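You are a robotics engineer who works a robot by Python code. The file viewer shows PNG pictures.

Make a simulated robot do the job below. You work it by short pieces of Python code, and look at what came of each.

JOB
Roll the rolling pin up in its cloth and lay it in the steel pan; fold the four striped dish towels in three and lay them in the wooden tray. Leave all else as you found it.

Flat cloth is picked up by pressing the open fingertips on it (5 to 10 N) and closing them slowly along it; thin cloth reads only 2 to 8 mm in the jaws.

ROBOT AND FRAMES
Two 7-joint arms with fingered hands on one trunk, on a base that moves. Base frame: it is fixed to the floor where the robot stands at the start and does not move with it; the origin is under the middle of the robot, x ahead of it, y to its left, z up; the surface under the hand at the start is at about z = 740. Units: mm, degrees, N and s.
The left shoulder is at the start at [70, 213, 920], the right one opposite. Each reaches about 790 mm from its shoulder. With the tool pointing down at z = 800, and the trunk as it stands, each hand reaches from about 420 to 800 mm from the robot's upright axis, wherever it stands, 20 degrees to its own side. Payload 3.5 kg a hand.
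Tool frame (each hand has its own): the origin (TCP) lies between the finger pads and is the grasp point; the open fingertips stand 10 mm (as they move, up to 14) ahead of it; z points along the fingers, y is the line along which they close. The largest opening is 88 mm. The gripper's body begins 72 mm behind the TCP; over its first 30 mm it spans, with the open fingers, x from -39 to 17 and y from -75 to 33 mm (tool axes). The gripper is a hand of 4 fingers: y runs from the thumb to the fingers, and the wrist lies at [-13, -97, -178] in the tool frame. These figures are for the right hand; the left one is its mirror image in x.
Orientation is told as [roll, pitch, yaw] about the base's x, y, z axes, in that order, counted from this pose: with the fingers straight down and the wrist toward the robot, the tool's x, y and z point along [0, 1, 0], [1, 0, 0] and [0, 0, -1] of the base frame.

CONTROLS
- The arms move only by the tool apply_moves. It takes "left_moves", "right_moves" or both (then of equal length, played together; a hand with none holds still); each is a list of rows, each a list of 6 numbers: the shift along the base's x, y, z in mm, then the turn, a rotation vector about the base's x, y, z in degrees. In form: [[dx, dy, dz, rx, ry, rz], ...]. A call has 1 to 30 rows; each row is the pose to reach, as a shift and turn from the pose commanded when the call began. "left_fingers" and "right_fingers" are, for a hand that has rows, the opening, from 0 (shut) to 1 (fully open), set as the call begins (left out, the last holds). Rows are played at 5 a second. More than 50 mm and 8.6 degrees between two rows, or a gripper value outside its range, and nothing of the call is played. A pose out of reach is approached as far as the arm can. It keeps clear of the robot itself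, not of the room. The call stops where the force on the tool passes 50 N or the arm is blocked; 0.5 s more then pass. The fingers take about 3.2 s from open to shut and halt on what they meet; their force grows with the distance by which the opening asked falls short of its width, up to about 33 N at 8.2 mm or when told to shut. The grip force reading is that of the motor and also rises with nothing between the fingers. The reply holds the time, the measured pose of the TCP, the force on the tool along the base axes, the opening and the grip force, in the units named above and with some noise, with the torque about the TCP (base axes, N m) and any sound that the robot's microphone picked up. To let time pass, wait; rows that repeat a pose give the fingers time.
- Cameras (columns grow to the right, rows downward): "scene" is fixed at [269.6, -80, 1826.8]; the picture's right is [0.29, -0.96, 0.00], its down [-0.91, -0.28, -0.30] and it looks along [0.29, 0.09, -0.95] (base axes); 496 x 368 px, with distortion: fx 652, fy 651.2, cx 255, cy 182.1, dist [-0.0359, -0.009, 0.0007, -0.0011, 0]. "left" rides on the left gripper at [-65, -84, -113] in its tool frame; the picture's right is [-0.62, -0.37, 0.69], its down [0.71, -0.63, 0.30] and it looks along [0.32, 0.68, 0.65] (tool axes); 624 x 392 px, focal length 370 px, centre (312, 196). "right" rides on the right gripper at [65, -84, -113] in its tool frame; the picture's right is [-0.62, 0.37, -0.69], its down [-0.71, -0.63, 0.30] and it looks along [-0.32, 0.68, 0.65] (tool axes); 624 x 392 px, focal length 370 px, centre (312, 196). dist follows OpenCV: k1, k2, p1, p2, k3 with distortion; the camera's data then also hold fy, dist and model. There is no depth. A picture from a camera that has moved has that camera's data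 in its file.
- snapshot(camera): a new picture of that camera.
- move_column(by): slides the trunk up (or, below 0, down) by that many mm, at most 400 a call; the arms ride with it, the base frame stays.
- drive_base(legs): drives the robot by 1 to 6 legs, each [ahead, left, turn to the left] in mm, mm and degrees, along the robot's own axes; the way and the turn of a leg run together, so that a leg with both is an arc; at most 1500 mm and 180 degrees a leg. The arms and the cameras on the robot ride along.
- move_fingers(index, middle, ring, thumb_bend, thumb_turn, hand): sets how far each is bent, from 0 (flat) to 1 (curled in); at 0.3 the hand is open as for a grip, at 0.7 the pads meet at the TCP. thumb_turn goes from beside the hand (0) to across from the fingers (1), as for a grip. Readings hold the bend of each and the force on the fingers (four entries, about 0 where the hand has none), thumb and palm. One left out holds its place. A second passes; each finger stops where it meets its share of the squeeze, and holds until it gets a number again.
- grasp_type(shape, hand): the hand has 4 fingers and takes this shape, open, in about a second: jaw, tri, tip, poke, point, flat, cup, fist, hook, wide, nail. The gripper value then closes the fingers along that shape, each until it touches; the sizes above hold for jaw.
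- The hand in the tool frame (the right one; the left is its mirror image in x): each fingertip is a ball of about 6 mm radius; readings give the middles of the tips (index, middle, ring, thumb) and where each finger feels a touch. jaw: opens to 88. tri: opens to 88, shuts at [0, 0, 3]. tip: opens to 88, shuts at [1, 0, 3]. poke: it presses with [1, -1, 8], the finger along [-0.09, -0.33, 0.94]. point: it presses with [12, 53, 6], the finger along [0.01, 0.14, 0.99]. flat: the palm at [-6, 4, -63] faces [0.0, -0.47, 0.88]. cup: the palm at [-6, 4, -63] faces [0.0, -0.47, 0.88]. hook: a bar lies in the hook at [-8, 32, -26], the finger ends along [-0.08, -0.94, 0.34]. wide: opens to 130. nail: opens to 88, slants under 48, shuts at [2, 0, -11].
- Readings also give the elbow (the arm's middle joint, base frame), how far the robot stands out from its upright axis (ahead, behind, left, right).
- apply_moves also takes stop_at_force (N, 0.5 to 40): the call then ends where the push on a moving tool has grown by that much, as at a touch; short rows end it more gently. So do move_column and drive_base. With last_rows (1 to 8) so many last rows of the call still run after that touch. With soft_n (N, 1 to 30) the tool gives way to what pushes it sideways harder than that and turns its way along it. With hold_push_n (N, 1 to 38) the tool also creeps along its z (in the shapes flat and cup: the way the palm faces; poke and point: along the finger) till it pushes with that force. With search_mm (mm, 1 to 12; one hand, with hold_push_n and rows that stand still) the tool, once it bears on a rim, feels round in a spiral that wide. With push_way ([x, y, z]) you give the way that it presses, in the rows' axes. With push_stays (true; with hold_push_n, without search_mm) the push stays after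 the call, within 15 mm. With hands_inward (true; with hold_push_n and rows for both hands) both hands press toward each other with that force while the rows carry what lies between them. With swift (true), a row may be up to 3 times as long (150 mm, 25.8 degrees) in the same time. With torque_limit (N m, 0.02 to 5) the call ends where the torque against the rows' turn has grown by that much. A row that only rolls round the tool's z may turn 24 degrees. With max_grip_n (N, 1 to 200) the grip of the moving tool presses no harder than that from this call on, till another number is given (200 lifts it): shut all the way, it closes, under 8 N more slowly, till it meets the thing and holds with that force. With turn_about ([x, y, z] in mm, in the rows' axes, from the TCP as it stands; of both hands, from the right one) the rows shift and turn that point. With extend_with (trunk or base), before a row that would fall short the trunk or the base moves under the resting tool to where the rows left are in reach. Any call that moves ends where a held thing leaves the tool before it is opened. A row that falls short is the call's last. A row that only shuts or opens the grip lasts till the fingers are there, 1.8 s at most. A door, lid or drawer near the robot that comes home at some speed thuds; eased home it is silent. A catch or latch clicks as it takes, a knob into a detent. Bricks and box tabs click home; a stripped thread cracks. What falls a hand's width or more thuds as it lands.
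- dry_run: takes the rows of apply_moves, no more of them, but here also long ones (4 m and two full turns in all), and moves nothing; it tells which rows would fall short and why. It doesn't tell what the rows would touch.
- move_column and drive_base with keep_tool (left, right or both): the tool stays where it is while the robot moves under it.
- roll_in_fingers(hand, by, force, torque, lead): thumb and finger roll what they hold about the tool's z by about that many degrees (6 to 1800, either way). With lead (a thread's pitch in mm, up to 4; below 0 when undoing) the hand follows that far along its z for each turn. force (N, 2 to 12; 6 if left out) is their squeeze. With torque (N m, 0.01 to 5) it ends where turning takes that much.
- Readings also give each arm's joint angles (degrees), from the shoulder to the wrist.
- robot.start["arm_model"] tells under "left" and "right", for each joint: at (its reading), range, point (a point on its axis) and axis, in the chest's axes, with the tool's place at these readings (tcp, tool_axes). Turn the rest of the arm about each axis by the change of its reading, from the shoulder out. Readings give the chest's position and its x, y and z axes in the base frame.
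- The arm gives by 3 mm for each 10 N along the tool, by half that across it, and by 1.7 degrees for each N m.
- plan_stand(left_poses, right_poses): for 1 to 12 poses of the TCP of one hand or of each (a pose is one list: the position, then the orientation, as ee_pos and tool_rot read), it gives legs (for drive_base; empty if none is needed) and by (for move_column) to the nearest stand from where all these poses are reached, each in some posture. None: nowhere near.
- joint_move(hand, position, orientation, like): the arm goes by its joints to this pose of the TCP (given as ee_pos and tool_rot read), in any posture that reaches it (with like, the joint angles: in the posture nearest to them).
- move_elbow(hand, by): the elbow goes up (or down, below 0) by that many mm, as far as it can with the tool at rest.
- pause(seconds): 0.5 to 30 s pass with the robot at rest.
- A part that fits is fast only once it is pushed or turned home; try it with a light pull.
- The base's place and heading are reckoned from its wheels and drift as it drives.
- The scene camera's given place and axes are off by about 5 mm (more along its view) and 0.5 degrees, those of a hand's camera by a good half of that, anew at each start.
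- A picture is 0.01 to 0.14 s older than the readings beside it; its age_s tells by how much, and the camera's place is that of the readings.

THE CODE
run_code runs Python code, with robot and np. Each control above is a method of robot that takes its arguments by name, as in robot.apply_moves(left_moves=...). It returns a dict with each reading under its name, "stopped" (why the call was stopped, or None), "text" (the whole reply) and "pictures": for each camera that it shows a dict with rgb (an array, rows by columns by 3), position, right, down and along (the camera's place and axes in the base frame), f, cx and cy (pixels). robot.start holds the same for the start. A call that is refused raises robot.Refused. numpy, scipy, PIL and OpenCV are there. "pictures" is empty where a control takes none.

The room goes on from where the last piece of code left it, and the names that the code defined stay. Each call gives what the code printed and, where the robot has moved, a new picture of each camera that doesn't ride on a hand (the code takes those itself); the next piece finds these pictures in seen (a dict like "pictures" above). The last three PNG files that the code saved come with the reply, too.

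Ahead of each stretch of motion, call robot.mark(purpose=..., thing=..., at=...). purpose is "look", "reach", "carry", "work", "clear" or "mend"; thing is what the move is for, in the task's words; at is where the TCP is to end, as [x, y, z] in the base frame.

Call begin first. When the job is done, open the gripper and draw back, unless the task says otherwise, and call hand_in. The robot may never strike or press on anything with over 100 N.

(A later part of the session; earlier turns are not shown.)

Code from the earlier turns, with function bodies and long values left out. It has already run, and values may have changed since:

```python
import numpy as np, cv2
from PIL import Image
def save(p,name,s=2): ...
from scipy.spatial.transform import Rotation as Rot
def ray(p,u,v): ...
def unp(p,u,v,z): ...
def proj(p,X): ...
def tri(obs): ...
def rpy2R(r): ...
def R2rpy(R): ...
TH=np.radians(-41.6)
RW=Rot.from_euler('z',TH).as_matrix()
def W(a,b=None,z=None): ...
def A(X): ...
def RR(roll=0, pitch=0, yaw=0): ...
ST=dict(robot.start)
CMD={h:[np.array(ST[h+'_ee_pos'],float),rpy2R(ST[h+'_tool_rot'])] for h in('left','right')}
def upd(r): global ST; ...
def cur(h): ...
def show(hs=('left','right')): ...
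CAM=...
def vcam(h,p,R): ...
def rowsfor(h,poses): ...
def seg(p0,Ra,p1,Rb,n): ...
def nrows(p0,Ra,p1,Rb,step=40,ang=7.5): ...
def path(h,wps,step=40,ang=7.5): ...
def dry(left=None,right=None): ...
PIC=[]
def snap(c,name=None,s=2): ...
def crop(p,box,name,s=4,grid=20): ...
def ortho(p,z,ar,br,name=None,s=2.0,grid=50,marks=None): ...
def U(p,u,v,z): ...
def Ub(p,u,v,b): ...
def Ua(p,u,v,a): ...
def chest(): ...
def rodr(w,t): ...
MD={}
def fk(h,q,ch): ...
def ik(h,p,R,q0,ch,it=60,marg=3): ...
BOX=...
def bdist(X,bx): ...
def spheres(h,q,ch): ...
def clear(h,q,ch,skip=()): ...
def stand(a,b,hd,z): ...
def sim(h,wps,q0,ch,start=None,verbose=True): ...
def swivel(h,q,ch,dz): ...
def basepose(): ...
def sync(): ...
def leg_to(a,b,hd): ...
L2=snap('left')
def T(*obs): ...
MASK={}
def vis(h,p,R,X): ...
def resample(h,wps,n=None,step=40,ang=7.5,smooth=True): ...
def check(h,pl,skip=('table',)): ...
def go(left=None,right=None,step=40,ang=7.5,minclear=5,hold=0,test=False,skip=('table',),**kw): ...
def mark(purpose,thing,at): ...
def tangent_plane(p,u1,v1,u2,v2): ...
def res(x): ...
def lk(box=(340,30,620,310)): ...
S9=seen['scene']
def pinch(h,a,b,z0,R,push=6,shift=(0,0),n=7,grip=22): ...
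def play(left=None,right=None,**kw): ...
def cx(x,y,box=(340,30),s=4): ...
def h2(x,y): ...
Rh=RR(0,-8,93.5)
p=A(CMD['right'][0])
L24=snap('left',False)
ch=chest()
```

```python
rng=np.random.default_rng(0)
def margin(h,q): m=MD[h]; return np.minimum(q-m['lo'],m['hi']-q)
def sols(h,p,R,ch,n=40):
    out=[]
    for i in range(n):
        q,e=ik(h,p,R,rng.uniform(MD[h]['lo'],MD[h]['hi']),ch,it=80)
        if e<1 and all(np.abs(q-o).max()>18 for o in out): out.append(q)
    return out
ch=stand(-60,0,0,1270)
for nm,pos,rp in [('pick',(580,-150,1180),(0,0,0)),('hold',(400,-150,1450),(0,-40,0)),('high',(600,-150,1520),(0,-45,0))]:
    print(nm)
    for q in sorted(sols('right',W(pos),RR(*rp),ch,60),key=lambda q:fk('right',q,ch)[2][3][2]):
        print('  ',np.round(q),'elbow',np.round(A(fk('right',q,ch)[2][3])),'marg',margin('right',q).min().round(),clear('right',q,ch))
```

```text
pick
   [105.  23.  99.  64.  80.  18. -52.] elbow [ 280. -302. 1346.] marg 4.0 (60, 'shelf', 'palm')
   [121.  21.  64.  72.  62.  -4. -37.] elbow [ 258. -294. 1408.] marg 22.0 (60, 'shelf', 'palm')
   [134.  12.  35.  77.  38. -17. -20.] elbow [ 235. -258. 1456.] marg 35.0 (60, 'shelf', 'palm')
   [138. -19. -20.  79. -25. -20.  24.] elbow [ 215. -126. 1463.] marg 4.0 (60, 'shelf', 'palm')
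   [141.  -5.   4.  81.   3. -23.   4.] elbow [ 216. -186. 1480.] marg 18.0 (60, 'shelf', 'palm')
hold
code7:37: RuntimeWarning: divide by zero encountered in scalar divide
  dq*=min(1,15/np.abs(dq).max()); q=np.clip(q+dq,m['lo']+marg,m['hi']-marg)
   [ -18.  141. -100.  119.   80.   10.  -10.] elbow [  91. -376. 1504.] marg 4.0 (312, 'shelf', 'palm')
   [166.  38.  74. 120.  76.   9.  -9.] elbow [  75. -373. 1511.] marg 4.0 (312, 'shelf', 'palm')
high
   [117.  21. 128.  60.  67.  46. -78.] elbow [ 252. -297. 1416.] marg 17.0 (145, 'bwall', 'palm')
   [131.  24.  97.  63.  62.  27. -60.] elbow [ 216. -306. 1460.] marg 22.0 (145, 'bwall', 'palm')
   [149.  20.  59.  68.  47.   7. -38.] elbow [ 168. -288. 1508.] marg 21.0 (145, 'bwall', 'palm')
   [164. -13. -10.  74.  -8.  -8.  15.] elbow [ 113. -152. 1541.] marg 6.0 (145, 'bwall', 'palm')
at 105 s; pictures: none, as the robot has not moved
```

```python
wp=[(W(500,0,835),RR(0,-6,70)),(W(450,75,845),RR(0,-5,21))]
go(right=wp,test=True,ang=8.3)
pl=resample('right',wp,None,40,8.3); print(robot.dry_run(right_moves=rowsfor('right',pl))['text'])
def jcheck(h,q0,q1,ch,skip=()):
    w=(1e9,); zs=[]
    for s in np.linspace(0,1,21):
        q=np.array(q0)+(np.array(q1)-np.array(q0))*s; w=min(w,clear(h,q,ch,skip),key=lambda x:x[0]); zs.append(A(fk(h,q,ch)[0]))
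    return w,np.round(zs[::4])
q1,e=ik('right',W(450,75,845),RR(0,-5,21),robot.start['right_joint angles'],chest()); print(q1,e,jcheck('right',ST['right_joint angles'],q1,chest(),('table',)))
```

```text
check right 9 rows (np.float64(48.51924232640698), (56, 'shelf', 'fore'), array([167., -20., -36., 125., -50., -11.,   0.]))
every row is in reach
right fingertips at the last pose, as now bent (base frame): [[423.0, -251.0, 845.0], [419.0, -264.0, 845.0], [414.0, -277.0, 848.0], [351.0, -230.0, 839.0]]
[164.1  42.9  51.2 131.6  63.5  -7.2  -7.6] 0.048938818354823235 ((52, 'shelf', 'fore'), array([[525., -54., 822.],
       [510.,   7., 824.],
       [488.,  50., 823.],
       [466.,  74., 821.],
       [452.,  81., 825.],
       [450.,  75., 845.]]))
at 105 s; pictures: scene
```

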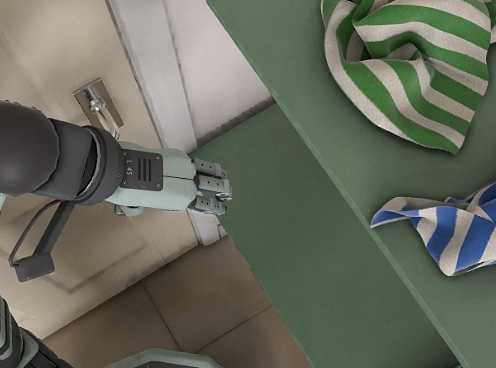

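```python
def jmove(h,p,R,like):
    r=upd(robot.joint_move(hand=h,position=[float(x) for x in p],orientation=[float(x) for x in R2rpy(R)],like=[float(x) for x in like]))
    CMD[h]=list(cur(h)); return r
mark('clear','rolled-up pin',(450,75,845))
r=jmove('right',W(450,75,845),RR(0,-5,21),q1); show(['right'])
R25=snap('right',False)
mark('reach','dish towels',(335,-145,1245))
lg=leg_to(-95,50,0); print(lg)
r=upd(robot.drive_base(legs=[lg])); sync(); show(); print(basepose())
R26=snap('right','a.png')
print([clear(h,ST[h+'_joint angles'],(chest()[0]+[0,0,dz],chest()[1])) for h in('left','right') for dz in (100,200,300,400)])
```

```text
t 107.6 stopped None base [51.8, 93.9, -20.5] chest z 868.9
  right room [450.1  75.7 845.3] rpy [-0.1 -5.1 20.8] F [-0.2  0.5 -0.2] w 61.5 gf 0.1 ff [0.1, 0.0, 0.1, 0.0, 0.0, 0.0] 
      elbow [ 262.9 -214.7 1085. ] q [163.5, 43.4, 52.6, 131.8, 64.8, -7.2, -7.3]
pic 44 right at [338.8 103.1 950.9]
[-80.6399759046022, -40.84524270600494, -21.1]
t 109.5 stopped None base [-39.7, 99.1, -41.1] chest z 868.7
  left room [ 249.8  154.7 1199.7] rpy [  4.9   0.  -48.7] F [ 0.1 -0.   0. ] w 87.7 gf 0.1 ff [0.0, 0.0, 0.1, 0.0, 0.1, 0.0] 
      elbow [  44.2  313.2 1152. ] q [170.3, 13.3, 38.4, 42.9, -45.6, -103.8, 22.3]
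  right room [ 337.8 -142.9  845.5] rpy [-0.  -5.   0.4] F [ 0.2  0.3 -0.7] w 61.5 gf 0.0 ff [0.1, 0.0, 0.1, 0.1, 0.1, 0.1] 
      elbow [  60.8 -348.7 1085.1] q [163.6, 43.4, 52.6, 131.7, 64.7, -7.3, -7.4]
(np.float64(-95.48267186662885), np.float64(47.7489201261105), np.float64(0.5))
pic 45 right at [243.1 -78.6 951.2]
[(159, 'lwall', 'upper'), (159, 'lwall', 'upper'), (159, 'lwall', 'upper'), (159, 'lwall', 'upper'), (136, 'shelf', 'palm'), (96, 'shelf', 'palm'), (110, 'shelf', 'palm'), (172, 'shelf', 'palm')]
at 110 s; pictures: scene, a.png
```

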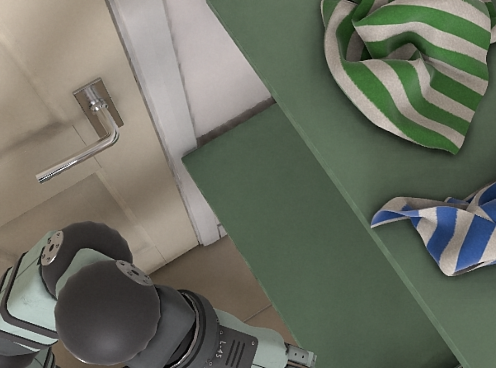

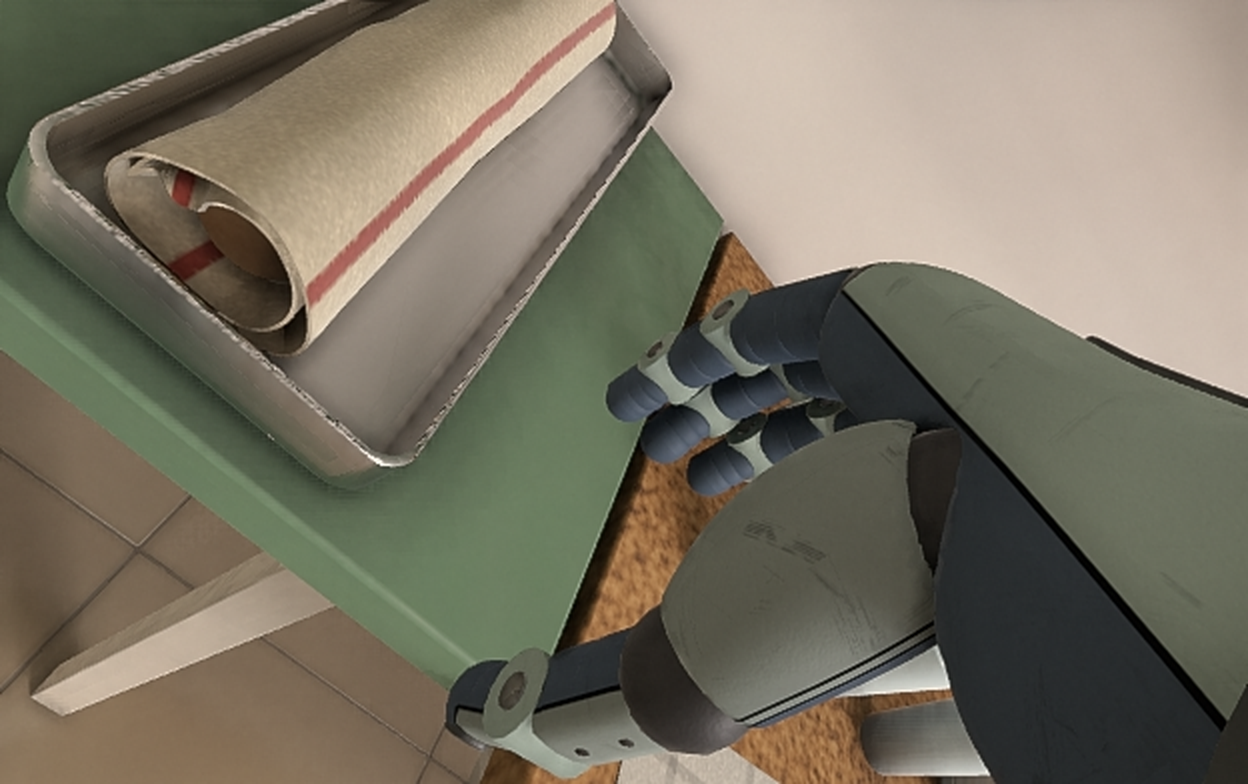

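```python
r=upd(robot.move_column(by=400)); sync(); show(); print(ST['trunk travel left (down, up)'])
L27=snap('left'); R27=snap('right'); ortho(L27,1180,(380,780),(-1000,500),'a.png',s=1.0)
```

```text
t 114.9 stopped None base [-39.8, 99.1, -41.1] chest z 1268.9
  left room [ 250.9  154.7 1598.5] rpy [  4.9   0.  -48.7] F [0.2 0.1 0. ] w 87.7 gf 0.1 ff [0.0, 0.0, 0.0, 0.0, 0.1, 0.0] 
      elbow [  43.5  314.1 1552. ] q [170.4, 13.5, 38.3, 43.4, -46.5, -103.7, 23.1]
  right room [ 338.3 -143.6 1244.3] rpy [-0.1 -4.9  0.4] F [ 0.1  0.1 -0.6] w 61.5 gf 0.0 ff [0.0, 0.1, 0.1, 0.1, 0.0, 0.0] 
      elbow [  60.2 -349.1 1484. ] q [163.5, 43.5, 52.6, 131.9, 64.7, -7.2, -7.3]
[-832.0, 8.0]
pic 46 left at [ 140.   168.3 1706. ]
pic 47 right at [ 244.   -79.2 1350.1]
at 115 s; pictures: scene, left.png, right.png, a.png
```

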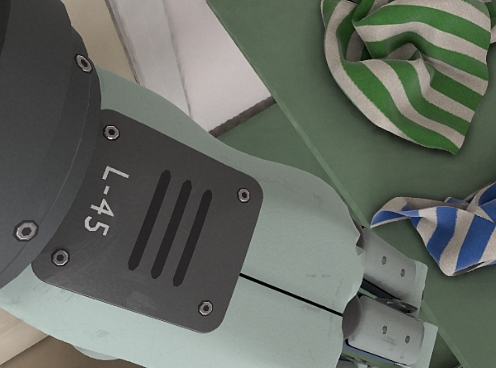

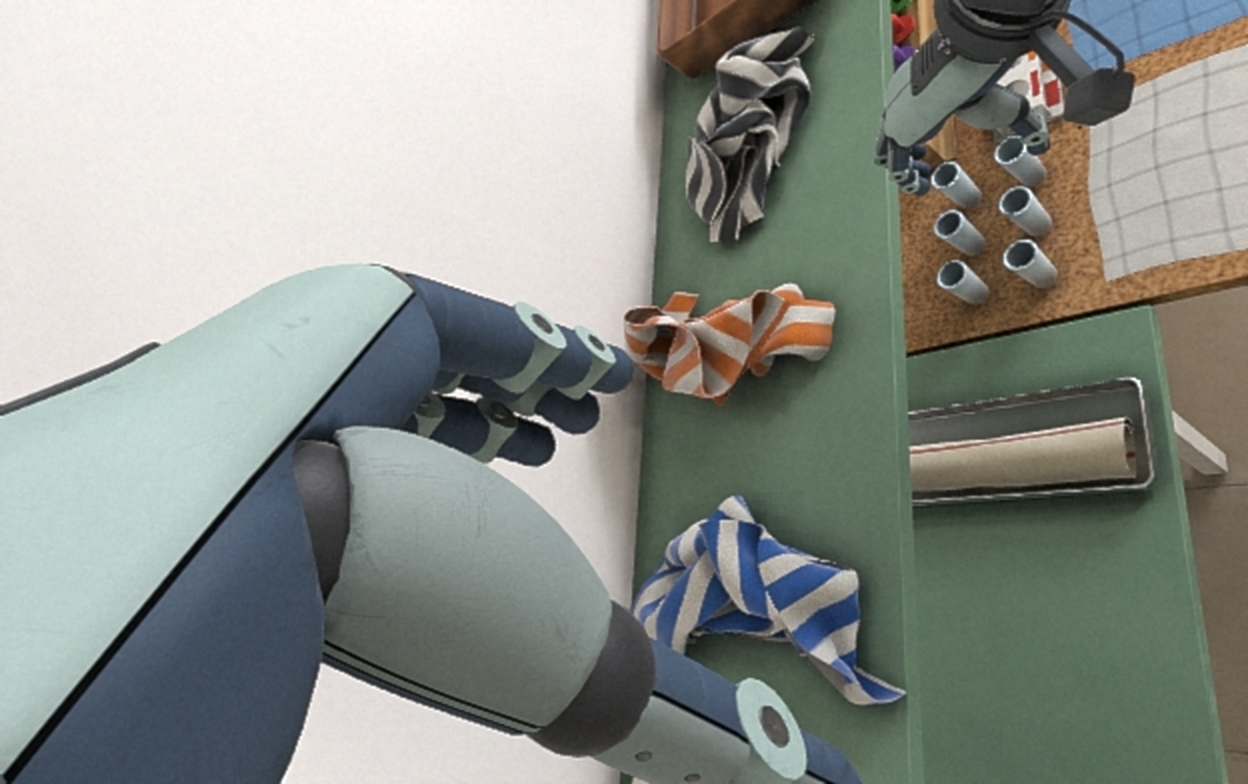

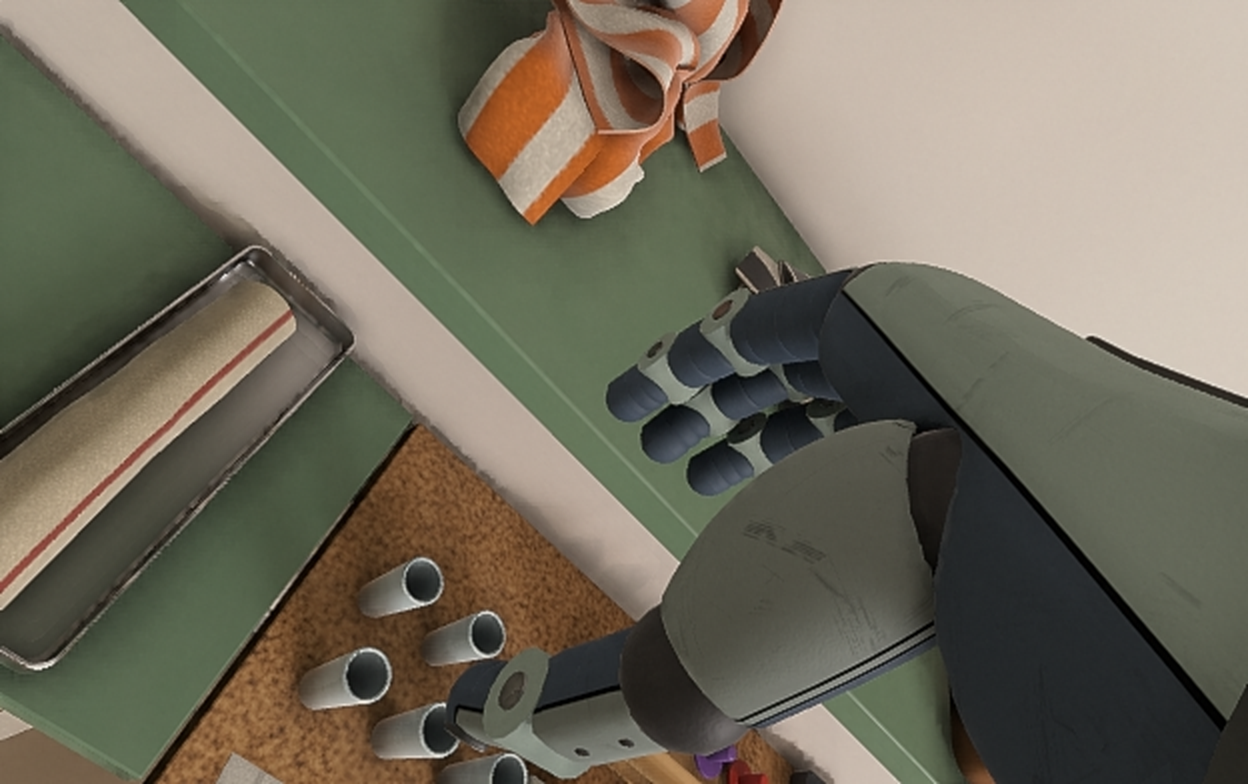

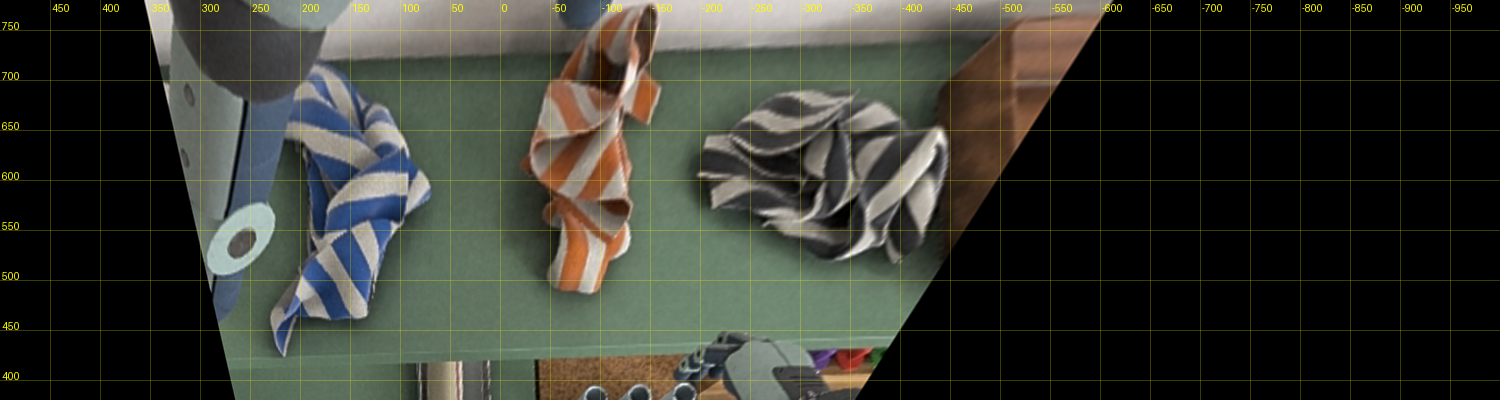

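```python
def ridge(p,p0,p1,w=6,n=25):
    """fit the light chamfer line near the segment p0-p1"""
    g=p['rgb'].astype(np.float32).mean(2); p0=np.array(p0,float);p1=np.array(p1,float); d=(p1-p0)/np.linalg.norm(p1-p0); nn=np.array([-d[1],d[0]]); pts=[]
    for t in np.linspace(0,1,n):
        c=p0+(p1-p0)*t; s=np.arange(-w,w+.01,.25); prof=0
        for k in range(-3,4):
            xy=(c+d*k+s[:,None]*nn).astype(np.float32); prof=prof+cv2.remap(g,xy[None,:,0],xy[None,:,1],cv2.INTER_LINEAR)[0]
        sc=prof[8:-8]-np.maximum(prof[:-16],prof[16:]); i=sc.argmax(); pts.append(c+nn*s[8+i])
    pts=np.array(pts); vx,vy,x0,y0=cv2.fitLine(pts.astype(np.float32),cv2.DIST_HUBER,0,.01,.01).ravel(); v=np.array([vx,vy]); o=np.array([x0,y0])
    return o+v*((p0-o)@v),o+v*((p1-o)@v)
eR=ridge(R27,(95,5),(340,260)); eL=ridge(L27,(449,150),(456,385),w=7); eS=ridge(S9,(215,5),(360,210))
print(eR,eL,eS)
for z in (1155,1160,1165,1170):
    print(z,[U(R27,*e,z)[:2] for e in eR],[U(L27,*e,z)[:2] for e in eL],[U(S9,*e,z)[:2] for e in eS])
S27=seen['scene']
print('blue corner',T((L27,*h2(906,694)),(S27,371,226)), T((L24,272.5,56.5),(S27,371,226)),T((L24,272.5,56.5),(L27,*h2(906,694))))
print('orange corner',T((L27,*h2(835,305)),(R27,*h2(533,226))))
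crop(L27,(305,235,470,365),'a.png',7,10); crop(L27,(300,130,430,215),'b.png',8,10); crop(L27,(330,5,420,130),'c.png',8,10)
```

```text
(array([95.1,  4.9]), array([340.5, 259.5])) (array([445.4, 150.1]), array([454.6, 385.1])) (array([212.5,   6.8]), array([359. , 210.7]))
1155 [array([447.6,  17.9]), array([ 460. , -239.8])] [array([447.1, -97.2]), array([434.4, 271.1])] [array([438.1, 515.4]), array([444.8, 217. ])]
1160 [array([442.4,  15.4]), array([ 454.5, -235.7])] [array([444.3, -94.8]), array([431.7, 270.1])] [array([436.7, 512.4]), array([443.4, 216.2])]
1165 [array([437.2,  12.9]), array([ 449. , -231.6])] [array([441.5, -92.4]), array([429. , 269.2])] [array([435.4, 509.5]), array([442. , 215.5])]
1170 [array([432. ,  10.4]), array([ 443.4, -227.5])] [array([438.7, -90. ]), array([426.4, 268.3])] [array([434. , 506.5]), array([440.5, 214.8])]
blue corner (array([ 461.8,  213.2, 1105.1]), [array([ 1. , -7.1]), array([-4.6, -8.7])]) (array([ 444.4,  197. , 1164.7]), [array([ 1.5, -1.8]), array([-0.3, -1.8])]) (array([ 419.8,  212.7, 1180.4]), [array([-5.2,  4.8]), array([ 2.2, -3.1])])
orange corner (array([ 496.6, -102.8, 1167.1]), [array([-0.6, -0.8]), array([-2.3, -0.3])])
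at 115 s; pictures: a.png, b.png, c.png
```

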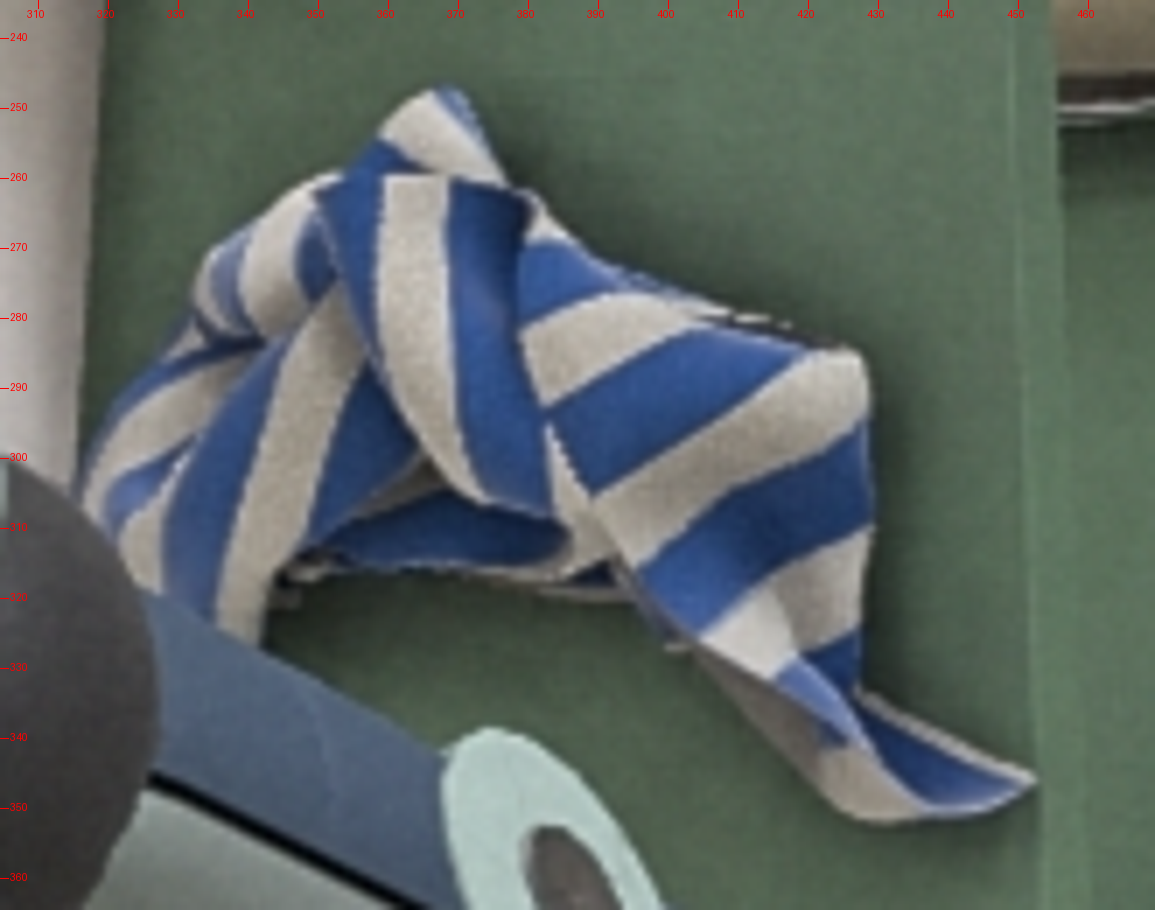

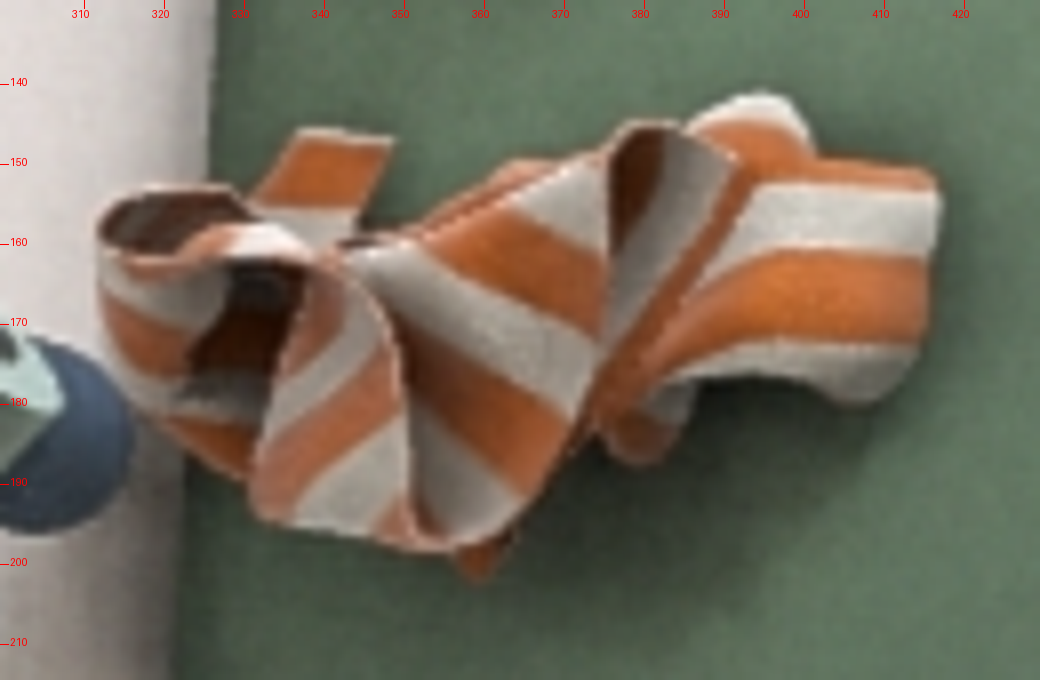

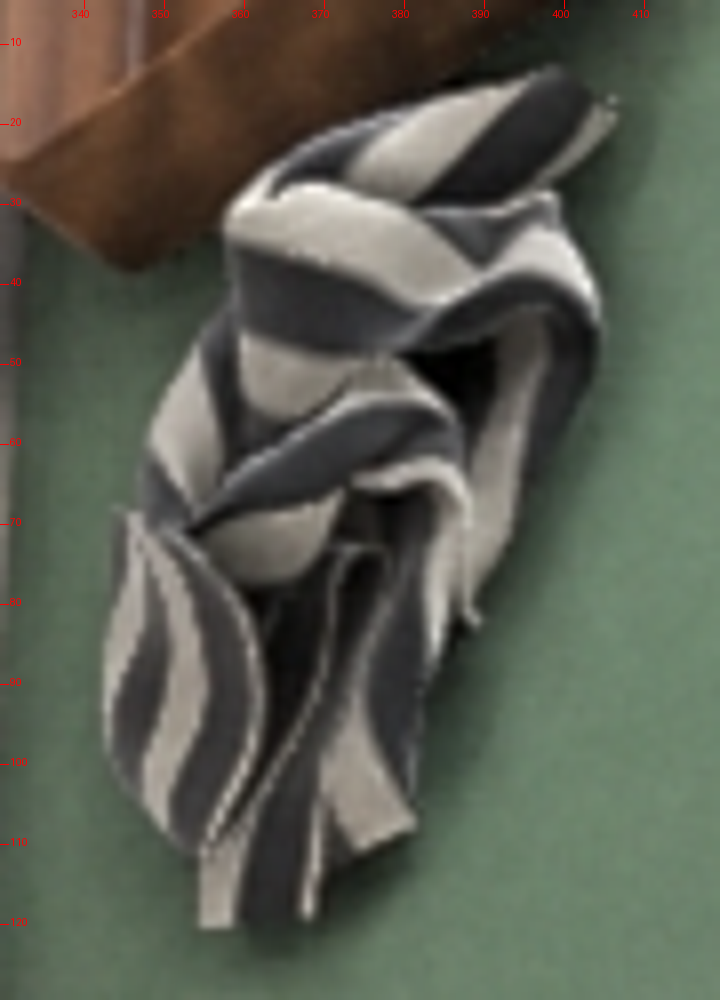

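```python
T0=np.zeros(3)
def W(a,b=None,z=None):
    v=np.array(a if b is None else [a,b,z],float); return v@RW.T+T0
def A(X): return (np.array(X,float)-T0)@RW
def Av(X): return np.array(X,float)@RW
def reframe(dth,old,new):
    """the room appears turned by dth in my frame; point read as old is truly new"""
    global RW,T0,TH
    X=W(old[0],old[1],0); TH+=np.radians(dth); RW=Rot.from_euler('z',TH).as_matrix(); T0=X-RW@np.array([new[0],new[1],0.])
def show(hs=('left','right')):
    print('t',ST['clock'],'stop',(ST['stopped'] or '')[:70],'base',np.array(basepose()),'chest z',ST['chest position'][2])
    for h in hs:
        p,R=cur(h)
        print(' ',h,A(p),'rpy',R2rpy(RW.T@R),'F',Av(ST[h+'_contact_force']),'w',ST[h+'_grip_width'],'gf',ST[h+'_gripper_force'],'elb',np.round(A(ST[h+'_elbow'])),'q',np.round(ST[h+'_joint angles']))
def toroom(p):
    q=dict(p); q['position']=A(p['position'])
    for k in('right','down','along'): q[k]=Av(p[k])
    return q
# scene camera in the old frame, before reframing
SC=toroom(S27)
reframe(2.3,(438,0),(440,0))
L27r,R27r=toroom(L27),toroom(R27)
def U(p,u,v,z): return unp(p,u,v,z)
def T(*obs): return tri(list(obs))
def Uax(p,u,v,ax,val):
    d=ray(p,u,v); o=np.array(p['position']); return o+d*(val-o[ax])/d[ax]
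def ortho(p,z,ar,br,name=None,s=2.0,grid=50,marks=None):
    from PIL import ImageDraw
    a=np.arange(ar[1],ar[0],-1/s); b=np.arange(br[1],br[0],-1/s)
    B,Aa=np.meshgrid(b,a); X=np.stack([Aa,B,np.full_like(B,z)],-1).reshape(-1,3)
    uv=np.nan_to_num(proj(p,X),nan=-99).reshape(len(a),len(b),2).astype(np.float32)
    im=cv2.remap(p['rgb'],uv[...,0],uv[...,1],cv2.INTER_CUBIC)
    if name:
        I=Image.fromarray(im); d=ImageDraw.Draw(I,'RGBA')
        for aa in range(int(np.ceil(ar[0]/grid))*grid,int(ar[1]),grid):
            y=(ar[1]-aa)*s; d.line([(0,y),(I.width,y)],fill=(255,255,0,60)); d.text((2,y-10),str(aa),fill=(255,255,0,255))
        for bb in range(int(np.ceil(br[0]/grid))*grid,int(br[1]),grid):
            x=(br[1]-bb)*s; d.line([(x,0),(x,I.height)],fill=(255,255,0,60)); d.text((x+2,2),str(bb),fill=(255,255,0,255))
        for m in marks or []:
            x=(br[1]-m[1])*s;y=(ar[1]-m[0])*s; d.ellipse([x-4,y-4,x+4,y+4],outline=(255,0,255,255),width=2)
        I.save(name)
    return im
print([U(R27r,*e,1165) for e in eR],[U(L27r,*e,1165) for e in eL])
cL=U(L27r,*h2(906,694),1170); cS=U(SC,371,226,1170); print(cL,cS)
def moved(p,rv,t,c=None):
    Q=Rot.from_rotvec(rv,degrees=True).as_matrix(); q=dict(p); c=p['position'] if c is None else np.array(c)
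    q['position']=Q@(p['position']-c)+c+t
    for k in('right','down','along'): q[k]=Q@p[k]
    return q
SC=moved(SC,[0,0,-1.3],np.array([440-442.,cL[1]-cS[1],0]),cS); print([U(SC,*e,1165) for e in eS],U(SC,371,226,1170))
def snap(c,name=None,s=2):
    p=robot.snapshot(camera=c)['pictures'][c]
    p=dict(SC,rgb=p['rgb']) if c=='scene' else toroom(p)
    if c!='scene': p['tool']=(A(cur(c)[0]),RW.T@cur(c)[1])
    PIC.append(p); p['id']=len(PIC)-1; p['cam']=c
    if name is not False: save(p,name or c+'.png',s)
    print('pic',p['id'],c,'at',p['position'])
    return p
def vcam(h,p,R):
    o,r,d,a=CAM[h]; R=RW.T@R; return dict(position=A(p)+R@o,right=R@r,down=R@d,along=R@a,f=369.7,cx=312.,cy=196.)
def vis(h,p,R,X):
    uv=proj(vcam(h,p,R),np.array(X,float)); ok=np.isfinite(uv).all(1)
    uv=np.nan_to_num(uv,nan=-1).astype(int); ok&=(uv[:,0]>3)&(uv[:,0]<620)&(uv[:,1]>3)&(uv[:,1]<388)
    ok[ok]=MASK[h][uv[ok,1],uv[ok,0]]==0
    return ok
BOX['shelf']=([440,-1500,1140],[760,560,1166]); BOX['bwall']=([715,-2000,0],[900,600,2500]); BOX['tray']=([468,-830,1160],[715,-480,1225]); BOX['lwall']=([-1500,535,0],[800,900,2500])
ortho(dict(SC,rgb=S9['rgb']),1172,(420,600),(90,270),'a.png',s=5,grid=20)
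ortho(L27r,1172,(420,600),(90,270),'b.png',s=5,grid=20)
q1,e=ik('left',W(450,225,1235),RR(0,0,-10),robot.start['left_joint angles'],chest()); print(q1,e,jcheck('left',ST['left_joint angles'],q1,chest()))
```

```text
[array([ 439.7,   12.9, 1165. ]), array([ 441.7, -231.8, 1165. ])] [array([ 439.8,  -92.4, 1165. ]), array([ 441.8,  269.3, 1165. ])]
[ 439.4  218.5 1170. ] [ 442.   194.7 1170. ]
[array([ 440.5,  533.3, 1165. ]), array([ 440.4,  239.3, 1165. ])] [ 440.   218.5 1170. ]
[143.4  35.1  56.2 102.6  59.2 -10.3 -30.5] 0.025343122733933056 ((56, 'lwall', 'upper'), array([[ 257.,  162., 1599.],
       [ 302.,  110., 1571.],
       [ 367.,   85., 1524.],
       [ 429.,   94., 1439.],
       [ 459.,  142., 1330.],
       [ 450.,  225., 1235.]]))
at 115 s; pictures: a.png, b.png
```

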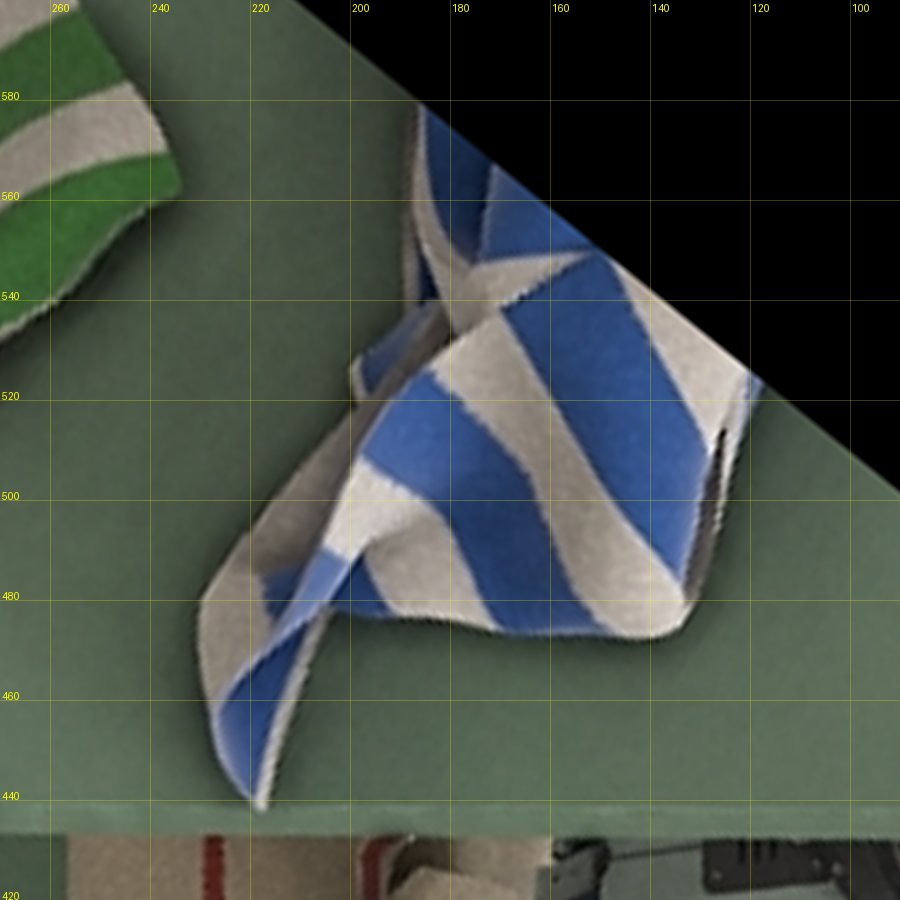

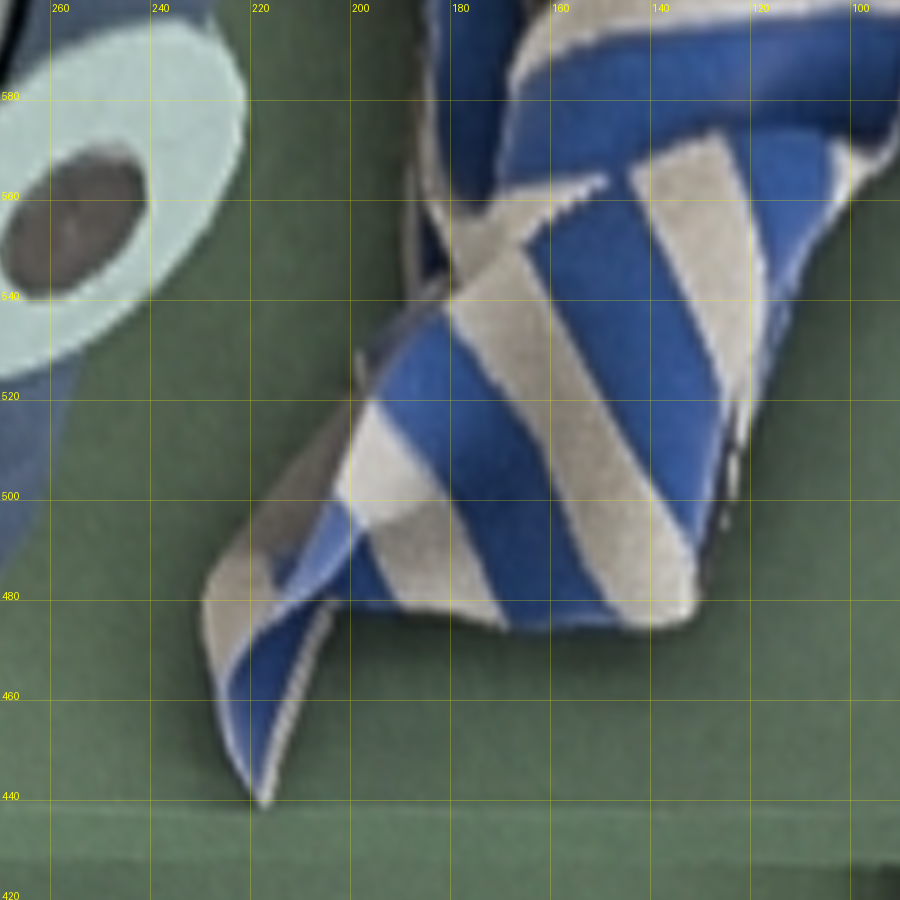

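```python
Rl=RR(0,-5,-75)
pp=W(450,232,1225)
for q0 in ([143,35,56,102,59,-10,-30],[135,25,45,90,40,-20,-60],[140,15,30,85,30,-30,-70]):
    q1,e=ik('left',pp,Rl,q0,chest()); print(np.round(q1),e,A(fk('left',q1,chest())[2][3]),clear('left',q1,chest()),jcheck('left',ST['left_joint angles'],q1,chest()))
go(left=[(pp,Rl)],test=True)
```

```text
[135.  42.  51.  84.  36. -50. -95.] 0.010294385313800775 [ 172.2  453.6 1422.4] (26, 'lwall', 'upper') ((26, 'lwall', 'upper'), array([[ 257.,  162., 1599.],
       [ 309.,  153., 1560.],
       [ 366.,  152., 1507.],
       [ 419.,  164., 1431.],
       [ 451.,  190., 1333.],
       [ 450.,  232., 1225.]]))
[138.  40.  44.  85.  27. -52. -90.] 0.008669748837129666 [ 166.9  449.1 1433.3] (31, 'lwall', 'upper') ((31, 'lwall', 'upper'), array([[ 257.,  162., 1599.],
       [ 309.,  156., 1558.],
       [ 364.,  157., 1504.],
       [ 415.,  169., 1428.],
       [ 448.,  194., 1332.],
       [ 450.,  232., 1225.]]))
[142.  37.  34.  86.  15. -53. -83.] 0.20347350522154145 [ 161.3  440.4 1447.5] (40, 'lwall', 'upper') ((40, 'lwall', 'upper'), array([[ 257.,  162., 1599.],
       [ 308.,  159., 1556.],
       [ 363.,  162., 1499.],
       [ 412.,  175., 1424.],
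       [ 444.,  198., 1330.],
       [ 450.,  232., 1225.]]))
check left 11 rows (np.float64(14.341114980474511), (83, 'lwall', 'fore'), array([139.,   6., -24.,  74., -77., -35., -30.]))
left hand would fall short: row 3, 4, 5, 6 (row 3: joint 1, 5 at its end (1 is at the shoulder); short by 19.0 mm and 1.0 degrees; another posture of the arm reaches the last pose; with extend_with the robot looks for a place from which the rows are in reach)
at 115 s; pictures: scene
```

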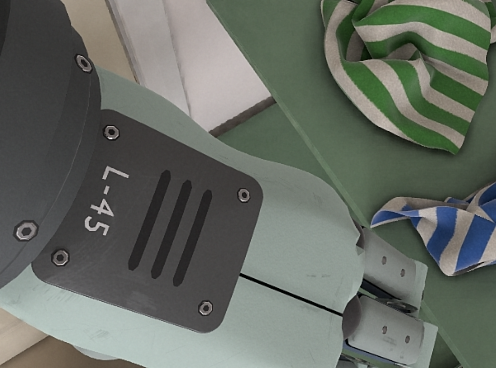

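```python
mark('reach','blue dish towel',(457,219,1177))
r=jmove('left',pp,Rl,q1); show()
L28=snap('left'); S28=snap('scene',False)
ortho(L28,1172,(400,600),(90,290),'a.png',s=4,grid=20)
```

```text
t 118.0 stop  base [-91.2  69.1  -1.8] chest z 1268.8
  left [ 449.6  231.8 1225.6] rpy [ -0.2  -5.2 -74.8] F [0.3 0.1 0. ] w 87.7 gf 0.1 elb [ 157.  441. 1451.] q [143.  37.  32.  87.  12. -53. -81.]
  right [ 334.4 -138.9 1245.1] rpy [-0.1 -5.  -1.9] F [-0.2 -0.  -0.5] w 61.5 gf 0.1 elb [  48. -334. 1485.] q [164.  44.  53. 132.  65.  -7.  -7.]
pic 48 left at [ 363.2  305.4 1331.1]
pic 49 scene at [ 251.1  147.3 1826.8]
at 118 s; pictures: scene, left.png, a.png
```

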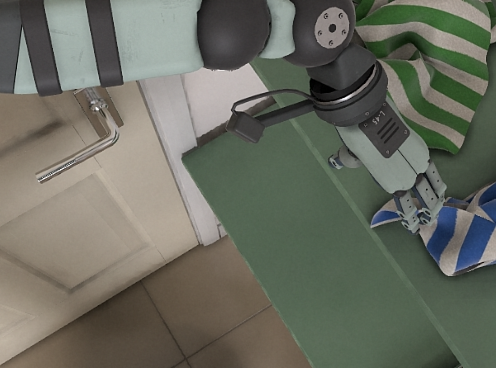

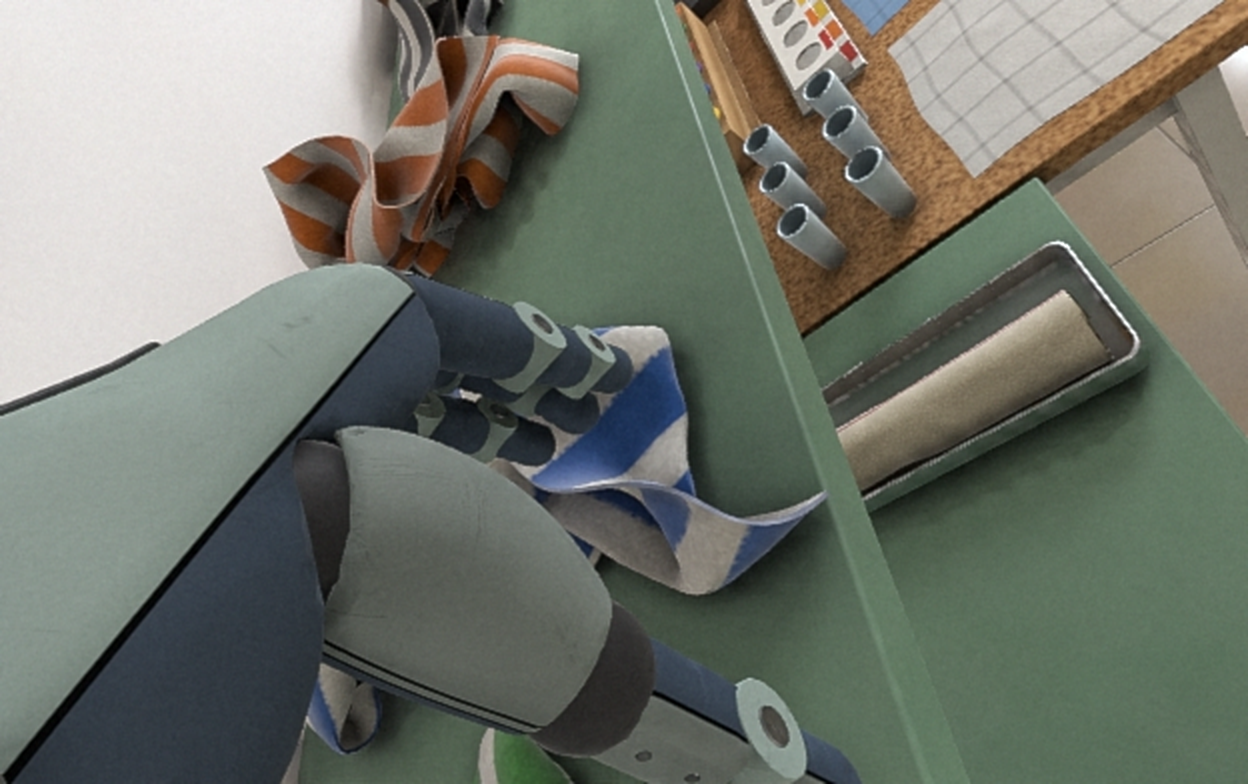

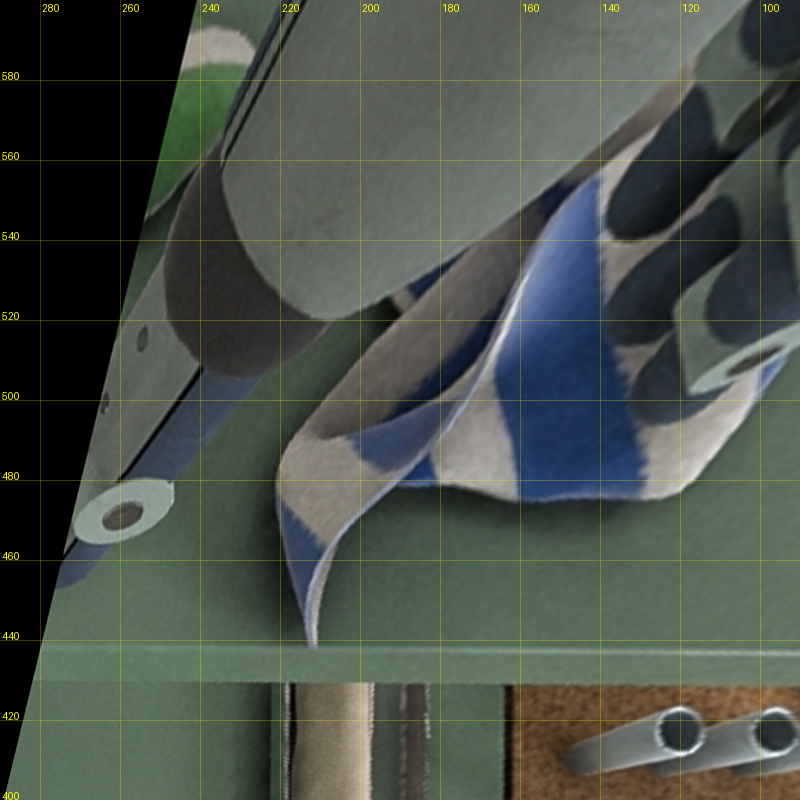

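```python
def pinch(h,a,b,z0,R,push=6,shift=(0,0),n=7,grip=22,over=8):
    r=go(**{h:[(W(a,b,z0-over),R)]},step=5,stop_at_force=4,skip=('table','shelf','tray'))
    p=A(CMD[h][0]); print('touch at',p,'stopped' if r['stopped'] else 'NO TOUCH')
    rows=[(W(p[0]+shift[0]*min(1,i/(n-2)),p[1]+shift[1]*min(1,i/(n-2)),p[2]),R) for i in range(1,n+1)]
    r=play(**{h:rows,h+'_fingers':0.0},hold_push_n=push,max_grip_n=grip); show([h]); return r
def play(left=None,right=None,**kw):
    n=max(len(left or []),len(right or []))
    a={}
    for h,l in (('left',left),('right',right)):
        if l:
            l=list(l)+[l[-1]]*(n-len(l)); a[h+'_moves']=rowsfor(h,l)
    r=upd(robot.apply_moves(**a,**kw))
    for h,l in (('left',left),('right',right)):
        if l:
            p,R=cur(h); F=np.array(ST[h+'_contact_force']); d=np.linalg.norm(p-l[-1][0])
            da=np.degrees(Rot.from_matrix(R@l[-1][1].T).magnitude())
            if r['stopped'] or kw.get('hold_push_n') or kw.get('soft_n') or d>8: CMD[h]=[p-0.5*F*(np.linalg.norm(F)>2),R if da>1 else l[-1][1]]
            elif d>1.8 and np.linalg.norm(F)<1.5: CMD[h]=[p,R if da>1 else l[-1][1]]
            else: CMD[h]=[np.array(l[-1][0],float),l[-1][1]]
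    return r
Rl=RR(0,0,-80)
go(left=[(W(453,222,1210),Rl),(W(455,216,1190),Rl)],step=5,left_fingers=0.45,skip=('shelf',))
pinch('left',455,216,1175,Rl,push=4,n=8)
mark('carry','blue dish towel',(400,150,1450))
go(left=[(W(452,214,1200),Rl),(W(445,208,1240),Rl)],step=20,skip=('shelf',)); show(['left'])
L29=snap('left')
```

```text
STOPPED stopped in row 4 (left hand): the force on the tool changed by as much as was asked; the commanded pose now lies on the row's line, as far along as the tool got
touch at [ 456.3  215.9 1181.7] stopped
t 125.1 stop  base [-91.2  69.1  -1.8] chest z 1269.0
  left [ 455.   216.1 1183.4] rpy [  0.3   0.2 -80.4] F [-0.2 -0.   3.5] w 0.0 gf 22.4 elb [ 184.  412. 1448.] q [138.  30.  30.  85.  10. -52. -85.]
t 126.3 stop  base [-91.2  69.1  -1.8] chest z 1268.9
  left [ 445.2  207.4 1239.8] rpy [  0.2   0.3 -80.3] F [ 0.2  0.  -0.2] w 0.0 gf 22.3 elb [ 165.  406. 1469.] q [144.  29.  32.  84.  12. -58. -81.]
pic 50 left at [ 367.8  278.9 1354. ]
at 127 s; pictures: scene, left.png
```

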